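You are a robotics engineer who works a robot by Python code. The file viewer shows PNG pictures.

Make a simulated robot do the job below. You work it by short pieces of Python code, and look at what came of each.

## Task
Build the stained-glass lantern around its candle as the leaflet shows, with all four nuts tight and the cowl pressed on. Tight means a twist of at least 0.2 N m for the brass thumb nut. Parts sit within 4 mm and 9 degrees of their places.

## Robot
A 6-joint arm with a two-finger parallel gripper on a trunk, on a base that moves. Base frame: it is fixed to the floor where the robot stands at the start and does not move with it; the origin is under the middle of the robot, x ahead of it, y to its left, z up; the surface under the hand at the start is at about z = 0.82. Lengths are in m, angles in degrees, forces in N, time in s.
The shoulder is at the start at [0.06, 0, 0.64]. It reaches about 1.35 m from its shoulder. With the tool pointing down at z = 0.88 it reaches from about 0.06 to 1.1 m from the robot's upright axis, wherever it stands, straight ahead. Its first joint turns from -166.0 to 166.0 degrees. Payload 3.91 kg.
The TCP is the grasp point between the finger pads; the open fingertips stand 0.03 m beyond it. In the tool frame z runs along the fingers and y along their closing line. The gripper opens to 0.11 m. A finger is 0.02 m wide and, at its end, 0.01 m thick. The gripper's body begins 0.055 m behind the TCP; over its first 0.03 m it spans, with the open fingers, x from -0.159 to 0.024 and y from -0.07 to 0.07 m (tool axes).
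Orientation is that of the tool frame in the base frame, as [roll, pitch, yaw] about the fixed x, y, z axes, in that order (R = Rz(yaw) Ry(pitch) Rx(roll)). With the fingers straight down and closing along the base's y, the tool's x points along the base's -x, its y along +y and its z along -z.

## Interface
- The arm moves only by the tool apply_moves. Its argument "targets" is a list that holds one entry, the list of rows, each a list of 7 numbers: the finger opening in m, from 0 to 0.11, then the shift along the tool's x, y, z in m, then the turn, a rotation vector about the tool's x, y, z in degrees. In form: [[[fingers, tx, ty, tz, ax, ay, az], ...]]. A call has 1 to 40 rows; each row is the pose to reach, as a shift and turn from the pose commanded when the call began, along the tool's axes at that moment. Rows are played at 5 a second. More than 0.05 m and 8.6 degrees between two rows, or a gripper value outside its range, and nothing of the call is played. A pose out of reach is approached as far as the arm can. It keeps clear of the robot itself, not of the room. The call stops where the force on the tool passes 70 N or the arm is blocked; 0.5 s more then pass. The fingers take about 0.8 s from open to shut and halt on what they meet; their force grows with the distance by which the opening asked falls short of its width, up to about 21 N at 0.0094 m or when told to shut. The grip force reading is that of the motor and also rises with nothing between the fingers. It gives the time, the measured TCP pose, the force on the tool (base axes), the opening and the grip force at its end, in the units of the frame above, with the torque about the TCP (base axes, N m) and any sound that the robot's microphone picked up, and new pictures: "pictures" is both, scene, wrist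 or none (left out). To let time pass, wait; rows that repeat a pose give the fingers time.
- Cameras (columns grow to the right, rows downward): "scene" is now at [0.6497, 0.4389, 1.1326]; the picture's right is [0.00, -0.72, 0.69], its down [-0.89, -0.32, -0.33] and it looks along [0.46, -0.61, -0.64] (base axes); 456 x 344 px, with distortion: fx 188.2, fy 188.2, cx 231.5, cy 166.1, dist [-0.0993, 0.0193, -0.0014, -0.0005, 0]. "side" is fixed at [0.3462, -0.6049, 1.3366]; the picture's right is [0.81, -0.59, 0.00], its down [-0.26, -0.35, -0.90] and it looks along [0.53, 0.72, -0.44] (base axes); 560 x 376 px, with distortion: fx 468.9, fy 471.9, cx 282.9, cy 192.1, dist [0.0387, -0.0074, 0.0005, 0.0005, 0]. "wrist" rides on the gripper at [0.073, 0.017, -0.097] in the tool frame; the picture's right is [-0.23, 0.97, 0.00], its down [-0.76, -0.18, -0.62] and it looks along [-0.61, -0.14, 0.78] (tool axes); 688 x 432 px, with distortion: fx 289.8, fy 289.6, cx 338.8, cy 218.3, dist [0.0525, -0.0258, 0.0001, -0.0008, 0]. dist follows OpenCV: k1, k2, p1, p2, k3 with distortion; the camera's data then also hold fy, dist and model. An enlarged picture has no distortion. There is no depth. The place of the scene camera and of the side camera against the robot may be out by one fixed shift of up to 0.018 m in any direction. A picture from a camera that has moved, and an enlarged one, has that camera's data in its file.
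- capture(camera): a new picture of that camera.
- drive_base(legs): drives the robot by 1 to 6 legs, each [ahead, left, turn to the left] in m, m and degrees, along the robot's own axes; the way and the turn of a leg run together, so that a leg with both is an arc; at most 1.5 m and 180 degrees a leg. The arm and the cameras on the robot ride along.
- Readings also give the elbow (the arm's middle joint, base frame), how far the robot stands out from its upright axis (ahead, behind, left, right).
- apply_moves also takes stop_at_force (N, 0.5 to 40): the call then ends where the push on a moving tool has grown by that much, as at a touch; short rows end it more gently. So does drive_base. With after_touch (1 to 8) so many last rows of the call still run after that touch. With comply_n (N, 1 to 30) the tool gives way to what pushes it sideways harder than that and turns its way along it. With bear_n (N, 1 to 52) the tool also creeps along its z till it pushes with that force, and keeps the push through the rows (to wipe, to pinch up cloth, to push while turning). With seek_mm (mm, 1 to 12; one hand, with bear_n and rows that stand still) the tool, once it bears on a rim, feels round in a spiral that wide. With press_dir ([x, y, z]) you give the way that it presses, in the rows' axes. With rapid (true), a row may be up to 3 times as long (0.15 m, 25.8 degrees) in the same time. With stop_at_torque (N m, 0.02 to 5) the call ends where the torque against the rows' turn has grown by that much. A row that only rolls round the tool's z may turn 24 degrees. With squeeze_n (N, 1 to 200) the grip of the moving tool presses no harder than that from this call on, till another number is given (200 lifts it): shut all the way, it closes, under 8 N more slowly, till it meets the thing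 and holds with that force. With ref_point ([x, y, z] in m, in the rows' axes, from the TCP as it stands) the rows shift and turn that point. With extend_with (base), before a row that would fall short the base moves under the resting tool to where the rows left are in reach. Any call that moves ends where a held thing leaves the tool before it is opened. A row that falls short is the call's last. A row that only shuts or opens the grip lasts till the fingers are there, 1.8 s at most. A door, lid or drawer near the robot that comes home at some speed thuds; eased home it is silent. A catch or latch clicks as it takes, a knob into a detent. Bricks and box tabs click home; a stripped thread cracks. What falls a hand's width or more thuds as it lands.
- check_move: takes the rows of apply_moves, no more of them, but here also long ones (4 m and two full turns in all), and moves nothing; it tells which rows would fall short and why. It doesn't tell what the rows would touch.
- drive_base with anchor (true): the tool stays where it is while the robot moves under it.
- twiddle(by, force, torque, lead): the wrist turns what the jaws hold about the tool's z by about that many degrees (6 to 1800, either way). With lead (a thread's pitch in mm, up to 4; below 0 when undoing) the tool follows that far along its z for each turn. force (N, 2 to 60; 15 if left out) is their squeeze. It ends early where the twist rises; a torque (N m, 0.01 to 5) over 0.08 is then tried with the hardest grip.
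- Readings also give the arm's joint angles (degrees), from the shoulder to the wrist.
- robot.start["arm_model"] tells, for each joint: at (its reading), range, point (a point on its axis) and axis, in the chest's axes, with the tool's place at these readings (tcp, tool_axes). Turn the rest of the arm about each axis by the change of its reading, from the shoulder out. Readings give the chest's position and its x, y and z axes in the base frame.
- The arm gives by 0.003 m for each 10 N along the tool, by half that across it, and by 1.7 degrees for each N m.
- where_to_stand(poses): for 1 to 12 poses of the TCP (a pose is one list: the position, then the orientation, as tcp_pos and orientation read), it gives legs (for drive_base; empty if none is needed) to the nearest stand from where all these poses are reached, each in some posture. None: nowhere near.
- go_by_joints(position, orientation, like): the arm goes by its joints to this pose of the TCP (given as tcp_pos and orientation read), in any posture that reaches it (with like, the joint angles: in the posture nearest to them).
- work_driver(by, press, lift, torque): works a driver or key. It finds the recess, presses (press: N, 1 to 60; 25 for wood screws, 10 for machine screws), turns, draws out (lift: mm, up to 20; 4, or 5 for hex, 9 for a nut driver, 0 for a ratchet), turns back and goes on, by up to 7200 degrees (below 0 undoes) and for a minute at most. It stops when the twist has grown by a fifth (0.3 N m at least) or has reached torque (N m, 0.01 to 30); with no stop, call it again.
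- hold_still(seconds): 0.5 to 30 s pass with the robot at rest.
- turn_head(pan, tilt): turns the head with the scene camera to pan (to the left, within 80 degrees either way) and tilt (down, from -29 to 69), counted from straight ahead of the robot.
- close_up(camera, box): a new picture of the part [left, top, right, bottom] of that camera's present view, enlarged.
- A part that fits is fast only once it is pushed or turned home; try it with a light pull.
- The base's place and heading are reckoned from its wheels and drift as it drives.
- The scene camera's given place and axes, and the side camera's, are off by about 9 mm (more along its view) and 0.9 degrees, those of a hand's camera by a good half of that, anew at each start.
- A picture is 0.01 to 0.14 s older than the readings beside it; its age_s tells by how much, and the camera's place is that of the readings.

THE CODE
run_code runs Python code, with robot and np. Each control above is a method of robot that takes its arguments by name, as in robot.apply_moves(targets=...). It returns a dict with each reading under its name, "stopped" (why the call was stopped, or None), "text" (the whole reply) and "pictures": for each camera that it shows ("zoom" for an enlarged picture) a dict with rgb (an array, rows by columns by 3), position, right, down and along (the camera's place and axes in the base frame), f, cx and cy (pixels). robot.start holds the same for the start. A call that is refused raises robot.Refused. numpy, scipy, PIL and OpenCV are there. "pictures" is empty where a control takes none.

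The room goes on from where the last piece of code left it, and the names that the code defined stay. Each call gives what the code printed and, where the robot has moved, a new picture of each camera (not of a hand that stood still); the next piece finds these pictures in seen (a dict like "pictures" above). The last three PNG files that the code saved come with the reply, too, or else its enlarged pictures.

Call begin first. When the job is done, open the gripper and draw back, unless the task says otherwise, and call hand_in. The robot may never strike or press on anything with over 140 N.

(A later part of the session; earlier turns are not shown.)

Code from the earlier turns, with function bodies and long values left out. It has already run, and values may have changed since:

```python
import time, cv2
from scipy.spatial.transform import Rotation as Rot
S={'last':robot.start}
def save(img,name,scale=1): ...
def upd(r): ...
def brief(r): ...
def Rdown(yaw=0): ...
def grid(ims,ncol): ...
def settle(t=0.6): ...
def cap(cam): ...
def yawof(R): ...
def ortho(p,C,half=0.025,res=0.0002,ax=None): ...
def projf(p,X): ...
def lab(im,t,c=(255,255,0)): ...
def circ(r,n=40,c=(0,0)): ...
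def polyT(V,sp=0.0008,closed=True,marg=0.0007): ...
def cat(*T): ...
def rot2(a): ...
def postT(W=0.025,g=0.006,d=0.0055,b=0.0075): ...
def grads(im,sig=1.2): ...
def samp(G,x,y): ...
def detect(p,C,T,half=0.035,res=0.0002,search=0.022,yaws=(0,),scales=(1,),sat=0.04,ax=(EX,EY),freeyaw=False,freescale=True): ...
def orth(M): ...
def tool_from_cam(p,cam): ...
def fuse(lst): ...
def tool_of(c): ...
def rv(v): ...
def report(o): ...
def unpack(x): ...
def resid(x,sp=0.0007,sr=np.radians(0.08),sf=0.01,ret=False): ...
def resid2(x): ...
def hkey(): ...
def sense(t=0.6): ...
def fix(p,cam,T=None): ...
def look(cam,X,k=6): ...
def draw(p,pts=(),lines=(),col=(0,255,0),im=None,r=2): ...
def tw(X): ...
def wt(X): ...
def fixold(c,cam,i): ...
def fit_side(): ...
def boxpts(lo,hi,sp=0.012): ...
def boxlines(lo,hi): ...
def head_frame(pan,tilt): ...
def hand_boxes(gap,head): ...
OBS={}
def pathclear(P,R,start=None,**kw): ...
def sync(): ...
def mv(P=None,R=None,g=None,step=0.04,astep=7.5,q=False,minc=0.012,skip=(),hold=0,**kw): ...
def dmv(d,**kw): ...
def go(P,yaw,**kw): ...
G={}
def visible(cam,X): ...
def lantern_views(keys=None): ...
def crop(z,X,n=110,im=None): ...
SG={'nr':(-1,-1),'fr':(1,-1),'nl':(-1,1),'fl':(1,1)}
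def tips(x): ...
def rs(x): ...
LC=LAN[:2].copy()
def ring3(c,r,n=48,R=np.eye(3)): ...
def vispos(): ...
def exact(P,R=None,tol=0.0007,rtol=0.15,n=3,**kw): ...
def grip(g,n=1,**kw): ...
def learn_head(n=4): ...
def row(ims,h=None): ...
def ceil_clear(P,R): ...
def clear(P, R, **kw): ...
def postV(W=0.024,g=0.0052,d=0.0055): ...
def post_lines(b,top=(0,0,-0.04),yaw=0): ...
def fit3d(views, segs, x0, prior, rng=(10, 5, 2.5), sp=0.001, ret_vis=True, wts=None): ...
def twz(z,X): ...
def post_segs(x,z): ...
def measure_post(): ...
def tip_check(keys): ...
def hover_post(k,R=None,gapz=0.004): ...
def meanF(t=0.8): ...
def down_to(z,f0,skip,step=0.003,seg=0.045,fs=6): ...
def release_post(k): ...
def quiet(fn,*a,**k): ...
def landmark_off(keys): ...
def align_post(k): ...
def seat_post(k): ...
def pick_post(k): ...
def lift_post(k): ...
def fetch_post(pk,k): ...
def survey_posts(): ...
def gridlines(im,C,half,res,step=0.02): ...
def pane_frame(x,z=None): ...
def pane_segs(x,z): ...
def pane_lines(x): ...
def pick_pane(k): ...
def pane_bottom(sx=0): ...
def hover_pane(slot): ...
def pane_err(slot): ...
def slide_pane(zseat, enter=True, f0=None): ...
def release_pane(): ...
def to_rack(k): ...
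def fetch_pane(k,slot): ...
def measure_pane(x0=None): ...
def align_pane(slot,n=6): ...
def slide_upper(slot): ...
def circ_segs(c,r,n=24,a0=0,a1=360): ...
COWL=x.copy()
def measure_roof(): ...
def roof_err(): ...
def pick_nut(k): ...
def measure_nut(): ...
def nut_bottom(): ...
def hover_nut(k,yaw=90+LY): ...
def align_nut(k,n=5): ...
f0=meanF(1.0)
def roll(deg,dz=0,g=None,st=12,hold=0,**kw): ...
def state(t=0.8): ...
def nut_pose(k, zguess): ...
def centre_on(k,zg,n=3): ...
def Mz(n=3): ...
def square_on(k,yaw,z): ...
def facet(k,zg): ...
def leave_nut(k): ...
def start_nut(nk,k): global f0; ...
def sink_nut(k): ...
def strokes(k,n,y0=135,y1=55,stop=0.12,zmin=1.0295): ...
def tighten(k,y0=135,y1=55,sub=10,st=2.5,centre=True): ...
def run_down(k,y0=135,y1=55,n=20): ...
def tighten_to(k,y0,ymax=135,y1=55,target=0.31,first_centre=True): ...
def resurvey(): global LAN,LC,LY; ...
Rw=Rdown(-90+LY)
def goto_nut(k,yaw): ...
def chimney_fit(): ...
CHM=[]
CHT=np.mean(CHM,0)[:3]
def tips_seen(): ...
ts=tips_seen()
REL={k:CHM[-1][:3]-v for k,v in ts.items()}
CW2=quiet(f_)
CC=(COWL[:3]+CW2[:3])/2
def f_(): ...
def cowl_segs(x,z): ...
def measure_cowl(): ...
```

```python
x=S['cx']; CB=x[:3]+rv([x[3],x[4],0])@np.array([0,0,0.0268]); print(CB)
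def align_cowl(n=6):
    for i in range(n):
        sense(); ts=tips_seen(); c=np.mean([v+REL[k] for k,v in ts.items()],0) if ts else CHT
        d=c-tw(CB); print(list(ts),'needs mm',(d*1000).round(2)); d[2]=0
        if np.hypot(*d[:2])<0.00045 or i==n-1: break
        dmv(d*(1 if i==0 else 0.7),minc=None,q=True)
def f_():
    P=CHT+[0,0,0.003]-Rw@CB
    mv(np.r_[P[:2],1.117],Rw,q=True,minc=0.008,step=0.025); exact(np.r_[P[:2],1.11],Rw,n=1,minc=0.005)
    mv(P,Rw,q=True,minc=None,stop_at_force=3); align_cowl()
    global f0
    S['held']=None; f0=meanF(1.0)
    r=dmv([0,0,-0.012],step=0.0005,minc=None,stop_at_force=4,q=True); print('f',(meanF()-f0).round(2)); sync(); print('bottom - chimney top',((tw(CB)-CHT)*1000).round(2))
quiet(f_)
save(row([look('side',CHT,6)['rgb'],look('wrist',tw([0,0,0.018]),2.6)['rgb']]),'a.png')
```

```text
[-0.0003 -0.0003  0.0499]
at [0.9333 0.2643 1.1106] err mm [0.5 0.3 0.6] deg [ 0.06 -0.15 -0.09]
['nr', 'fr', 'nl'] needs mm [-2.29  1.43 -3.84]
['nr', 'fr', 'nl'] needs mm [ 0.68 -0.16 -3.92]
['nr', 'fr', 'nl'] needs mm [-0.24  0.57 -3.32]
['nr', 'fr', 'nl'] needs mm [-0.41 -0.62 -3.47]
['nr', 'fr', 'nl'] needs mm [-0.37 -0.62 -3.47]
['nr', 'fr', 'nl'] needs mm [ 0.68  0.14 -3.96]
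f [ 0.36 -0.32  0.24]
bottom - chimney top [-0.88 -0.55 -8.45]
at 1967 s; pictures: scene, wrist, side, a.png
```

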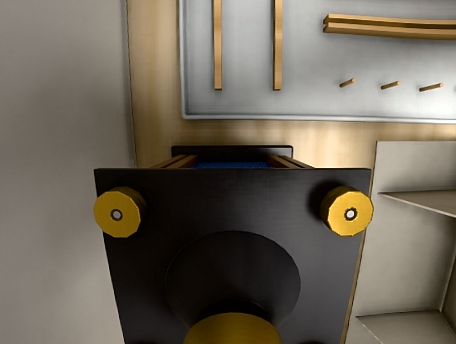

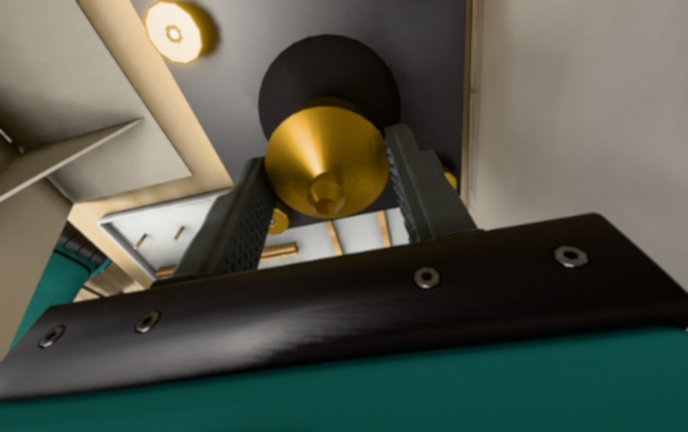

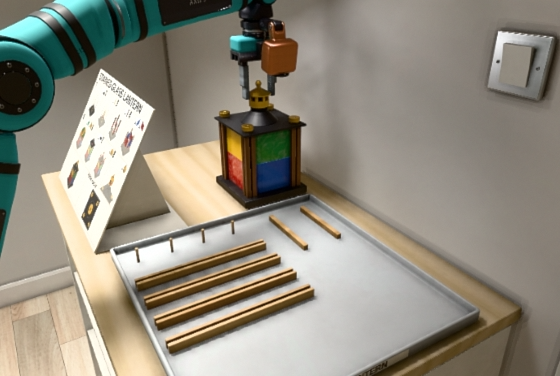

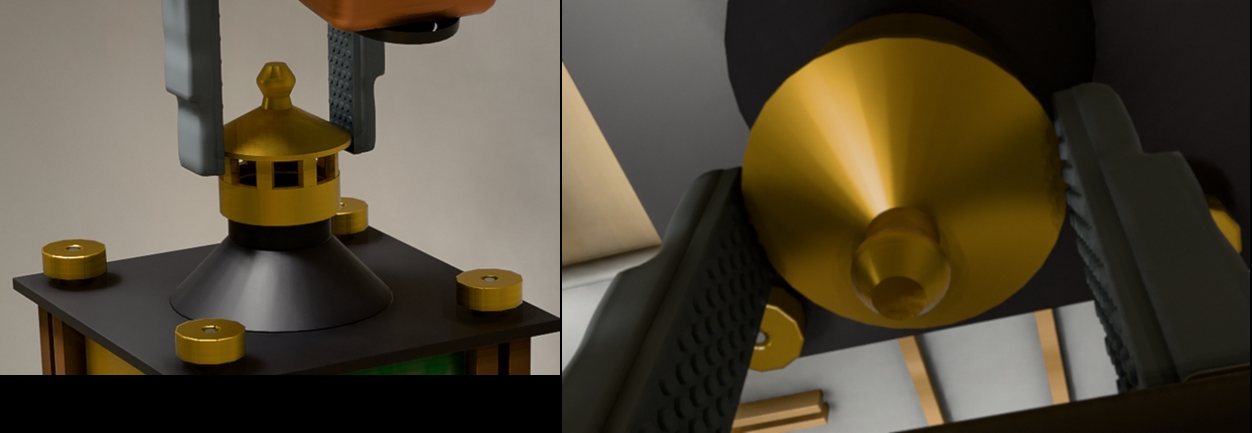

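```python
def depth():
    sense(0); return (CHT-tw(CB))[2]*1000
dmv([0.0004,0,0],minc=None,q=True)
r=dmv([0,0,-0.012],step=0.0005,minc=None,stop_at_force=4,q=True); print('f',(meanF()-f0).round(2),'depth',depth()); sync()
for Fz in(8,14,20):
    r=upd(robot.apply_moves(targets=[[[0.0,0,0,0,0,0,0]]*8],bear_n=Fz)); brief(r); print('depth',round(depth(),2))
    if 'click' in r['text']: break
sense(); print(S['last']['mean force']); measure_cowl()
save(row([look('side',CHT,6)['rgb'],look('wrist',tw([0,0,0.018]),2.6)['rgb']]),'a.png')
```

```text
clock:1970.3 | tcp_pos:[0.9328, 0.2638, 1.0779] | orientation:[179.9, -0.1, 83.5] | wrist_force:[-0.2, 0.1, -0.5] | moment:[0.0, 0.03, 0.0] | finger_gap:0.054 | grasp_force:20.0 | stopped: stopped in row 13: the force on the tool changed by as much as was asked; the commanded pose now lies on the row's line, as far along as the tool got
   > joints allow a turn about the tool's z of: [60.0, -280.0]
   > stops so far: 1
   > stopped in row 13: the force on the tool changed by as much as was asked; the commanded pose now lies on the row's line, as far along as the tool got
f [-0.01 -0.19  0.27] depth 12.34155103545076
clock:1973.4 | tcp_pos:[0.9329, 0.2634, 1.0777] | orientation:[-180.0, -0.2, 83.5] | wrist_force:[2.5, 0.2, 7.9] | moment:[0.05, 0.08, -0.01] | finger_gap:0.054 | grasp_force:20.5 | stopped: None
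   > mean force: [1.22, 0.8, 6.61]
   > joints allow a turn about the tool's z of: [60.0, -280.0]
   > stops so far: 1
depth 12.35
clock:1975.2 | tcp_pos:[0.9329, 0.2634, 1.0775] | orientation:[179.8, -0.2, 83.5] | wrist_force:[3.5, 0.3, 13.9] | moment:[0.03, 0.01, 0.02] | finger_gap:0.0542 | grasp_force:20.6 | stopped: None
   > mean force: [2.69, 0.74, 12.16]
   > joints allow a turn about the tool's z of: [60.0, -280.0]
   > heard: snap
   > stops so far: 1
depth 12.56
clock:1977.0 | tcp_pos:[0.9332, 0.2633, 1.0762] | orientation:[179.5, -0.2, 83.4] | wrist_force:[2.7, 1.1, 18.9] | moment:[0.02, -0.1, 0.01] | finger_gap:0.0542 | grasp_force:20.5 | stopped: None
   > mean force: [3.02, 1.21, 17.96]
   > joints allow a turn about the tool's z of: [60.0, -280.0]
   > stops so far: 1
depth 13.44
[2.97, 1.04, 18.57]
rim in tool mm [ 0.13 -0.12 21.89] tilt [ 0.57 -1.16] 0.14
at 1978 s; pictures: scene, wrist, side, b.png, a.png
```

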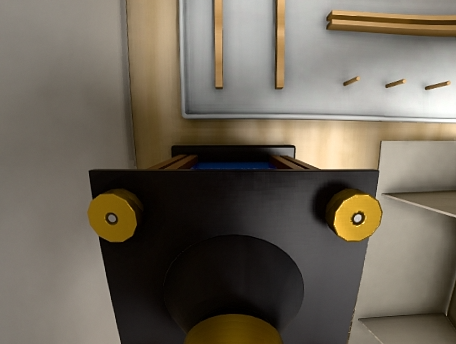

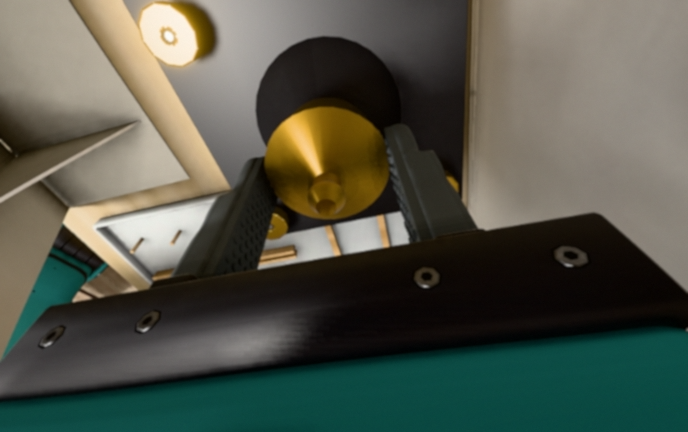

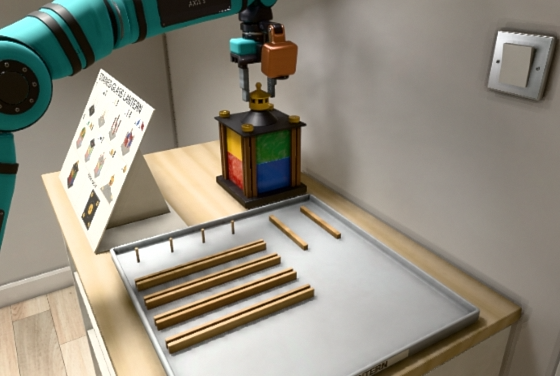

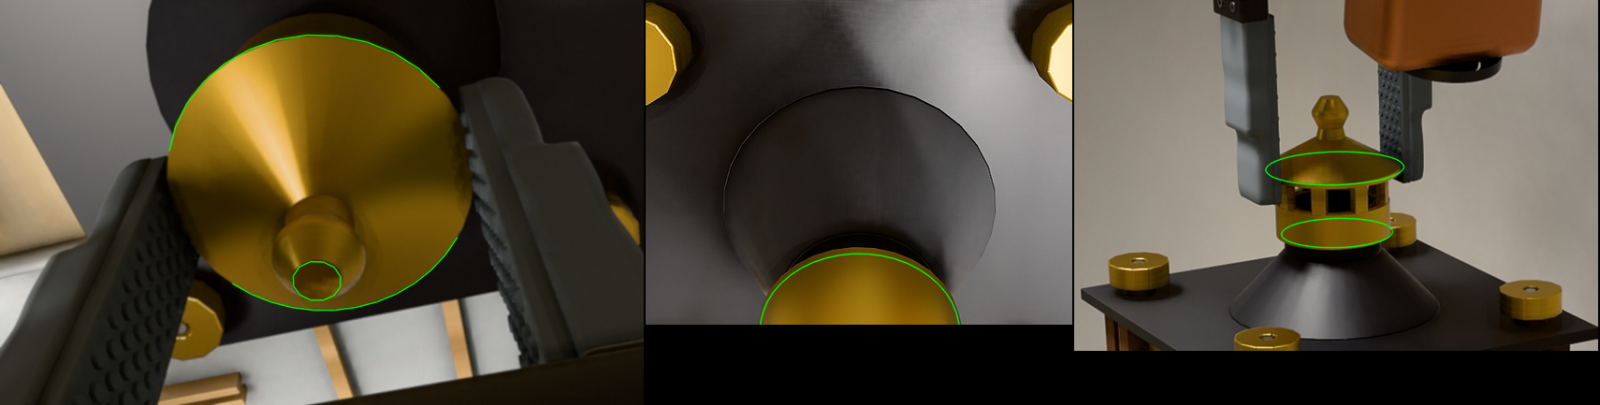

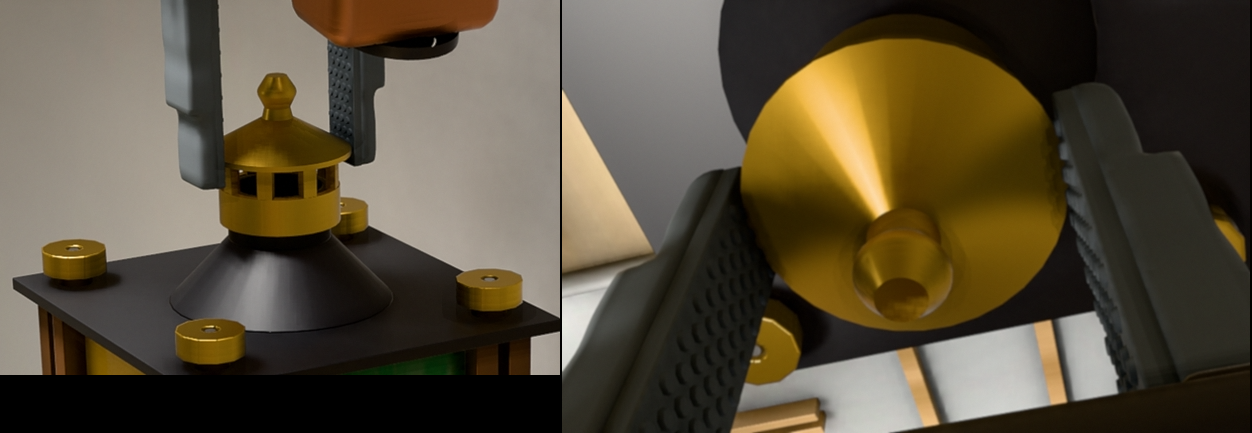

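```python
def up(dz): return upd(robot.apply_moves(targets=[[[0.0,0,0,-dz,0,0,0]]*2]))
for i in range(14):
    f=meanF()-f0; print('z',S['last']['tcp_pos'][2],'F',f.round(2),[l for l in S['last']['text'].split('\n') if 'heard' in l])
    if f[2]<-2.0: break
    r=up(float(np.clip((f[2]+2.5)*0.0002,0.0004,0.002)))
    if 'heard' in r['text']: brief(r)
    if S['last']['tcp_pos'][2]>1.081: break
up(-0.0006); print(meanF()-f0)
```

```text
z 1.0762 F [ 3.3   0.58 19.82] []
z 1.0762 F [ 2.03  1.21 16.29] []
z 1.0762 F [ 0.97  0.75 11.42] []
z 1.0762 F [ 0.03 -0.16  6.7 ] []
z 1.0766 F [-1.08  0.47  3.6 ] []
z 1.0766 F [-1.83 -0.18 -0.39] []
z 1.0766 F [-1.5  -0.66 -0.85] []
z 1.0766 F [-1.07 -0.49 -0.86] []
z 1.0766 F [-1.75 -0.83 -3.27] []
[-1.48 -0.8  -4.21]
at 1991 s; pictures: scene, wrist, side
```

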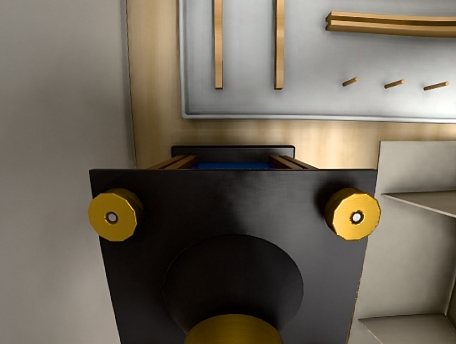

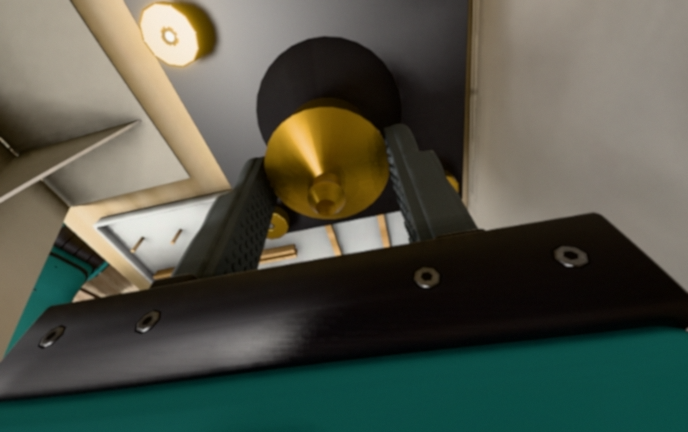

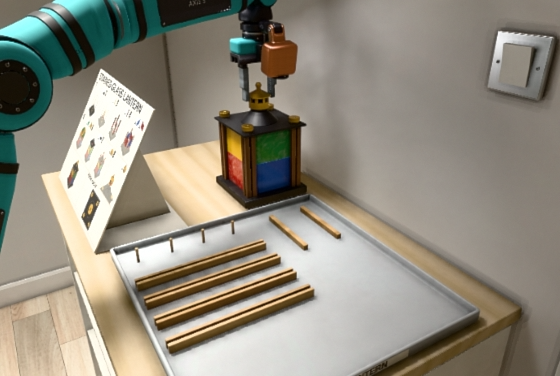

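```python
def f_():
    up(-0.0016); print('F',(meanF()-f0).round(2))
    grip(0.062,2); grip(0.08); sync()
    mv(np.r_[S['C'][0][:2],1.122],Rw,minc=None,q=True,step=0.012)
    OBS['chim']=(CHT[0],CHT[1],0.028,1.068); OBS['knob']=(CHT[0],CHT[1],0.008,1.085)
    sense(); zz=[look('wrist',CHT+[0,0,0.014],3),look('side',CHT+[0,0,0.014],6)]
    x,e,vis=fit3d(zz[:1],lambda x,z:circ_segs(x[:3],0.028),list(CHT+[0,0,0.0143]),[0.001,0.001,0.002],rng=(8,5,3)); print('cowl rim - chimney top mm',((x-CHT)*1000).round(1))
    save(row([vis[0],zz[1]['rgb']]),'a.png')
    mv([0.90,0.14,1.118],Rw,q=True,minc=0.008,step=0.02); mv([0.80,0.05,1.10],Rw,q=True)
    go([0.68,0.02,1.08],-6,q=True)
    upd(robot.turn_head(pan=0,tilt=-28))
    Rv=Rot.from_euler('z',42,degrees=True).as_matrix()@Rot.from_euler('y',-38,degrees=True).as_matrix()@Rdown(0)
    mv([0.60,-0.03,0.96],Rv,q=True); sense(); v1=look('scene',np.r_[LC,0.95],1.8)
    save(row([cv2.resize(v1['rgb'],None,fx=1.6,fy=1.6,interpolation=cv2.INTER_CUBIC),cv2.resize(look('side',np.r_[LC,0.955],2.9)['rgb'],None,fx=1.48,fy=1.48,interpolation=cv2.INTER_CUBIC)]),'b.png')
quiet(f_)
```

```text
F [0.7  2.66 1.6 ]
cowl rim - chimney top mm [ 0.3  0.  15.4]
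at 2007 s; pictures: scene, wrist, side, a.png, b.png
```

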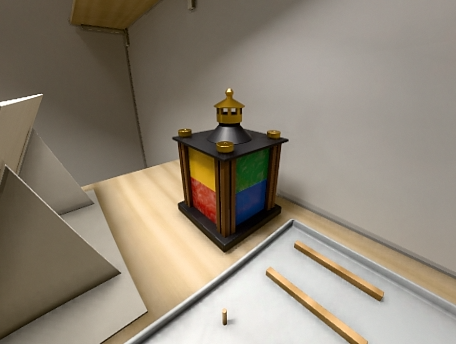

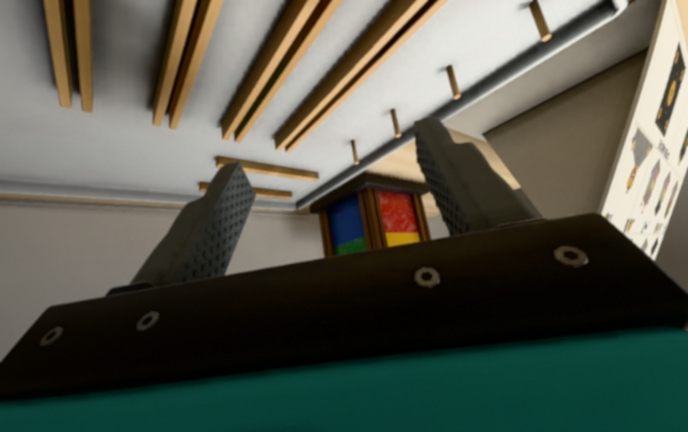

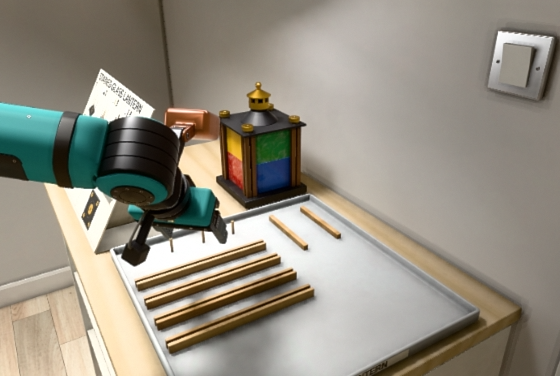

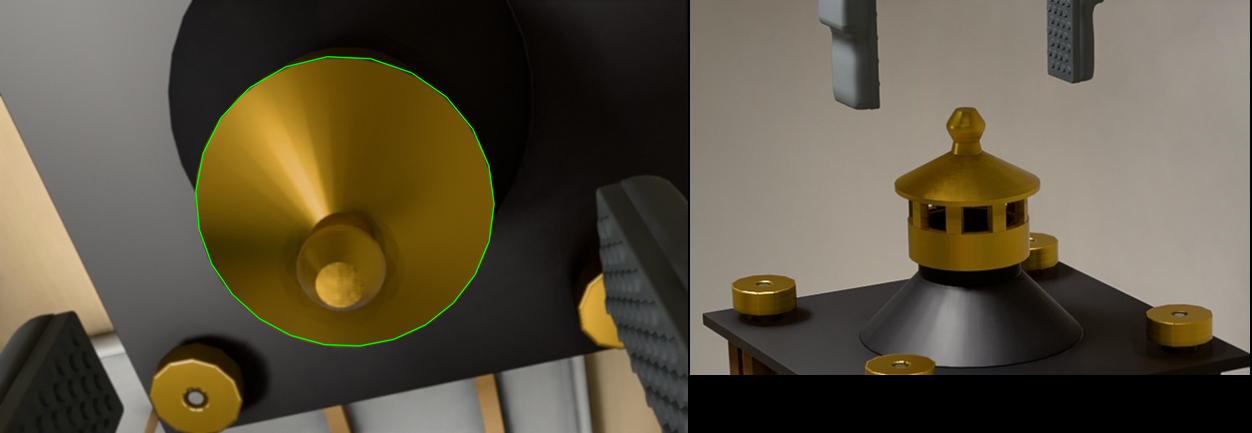

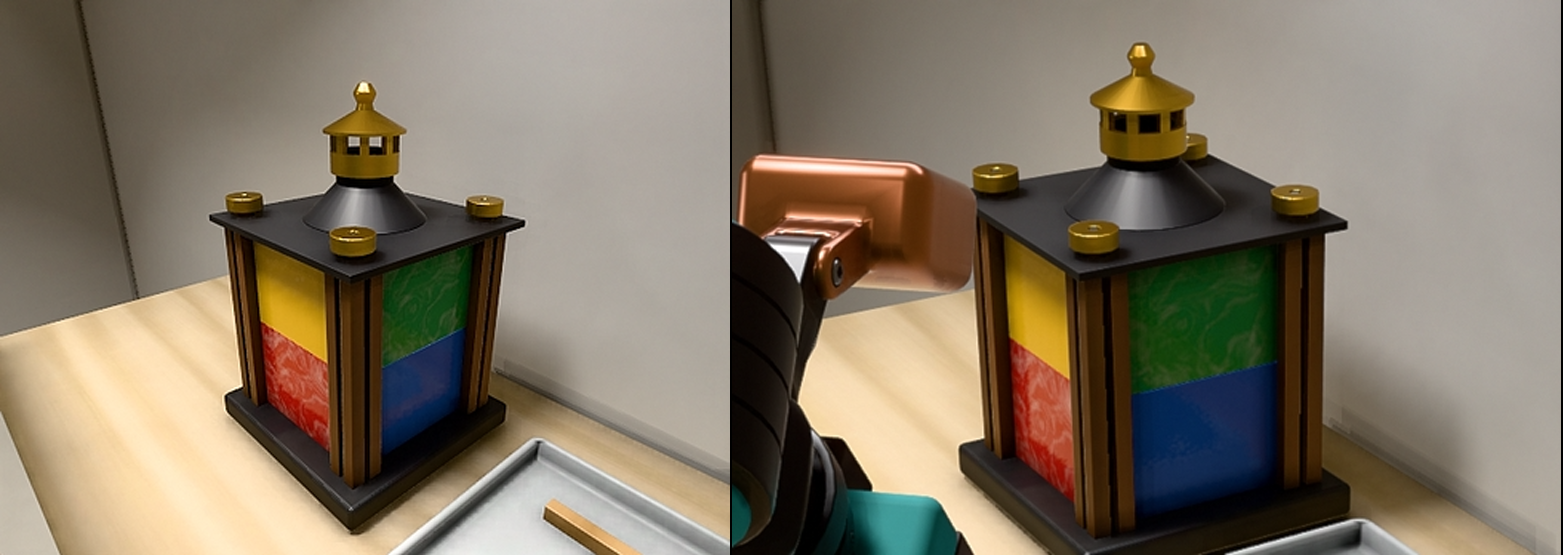

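```python
def f_():
    mv([0.52,-0.08,1.06],q=True); mv([0.46,-0.10,1.15],Rdown(-6),q=True,g=0.11); settle(2.0)
quiet(f_); brief(S['last'])
now=cap('side')['rgb']; save(row([robot.start['pictures']['side']['rgb'],now]),'a.png',1.35)
```

```text
clock:2013.2 | tcp_pos:[0.4617, -0.1, 1.1512] | orientation:[-179.8, 0.0, 174.3] | wrist_force:[-0.4, -0.2, 0.1] | moment:[0.02, -0.01, 0.0] | finger_gap:0.1099 | grasp_force:0.0 | stopped: None
   > mean force: [-0.04, -0.01, 0.02]
   > stops so far: 1
at 2013 s; pictures: scene, wrist, side, a.png
```

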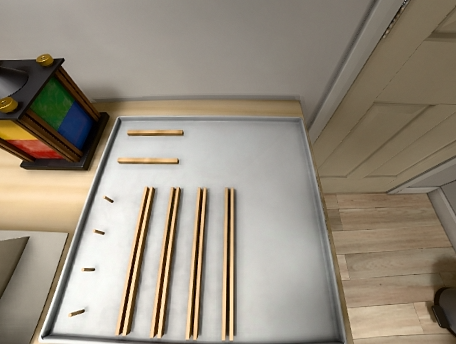

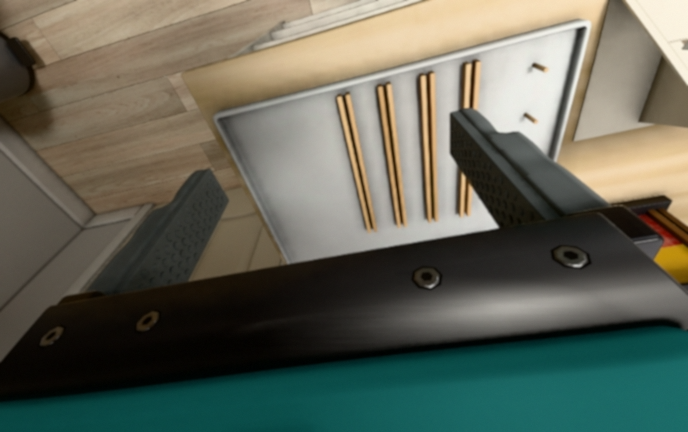

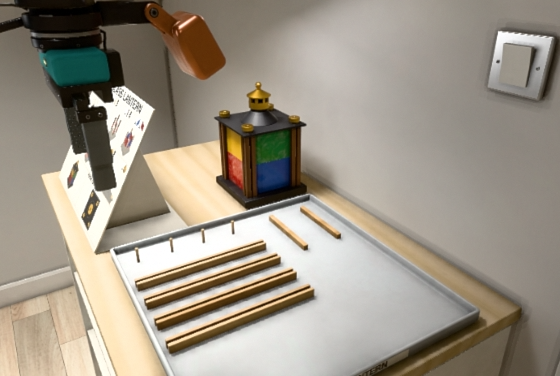

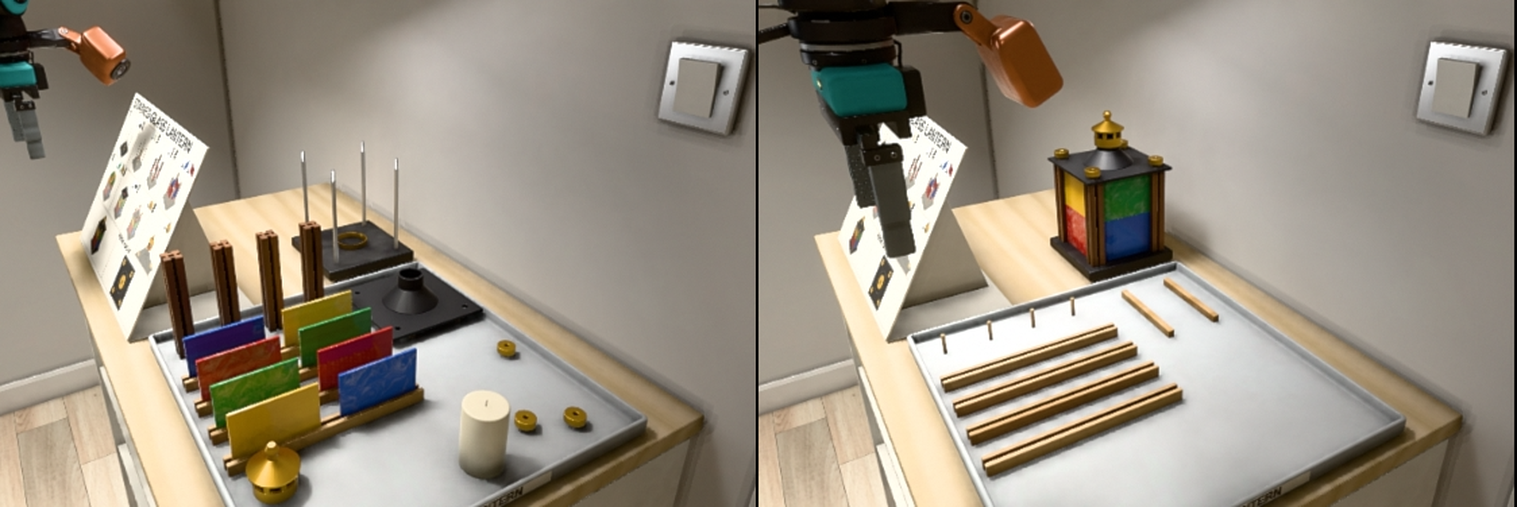

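Request:
hand_in()

```text
Handed in.
```

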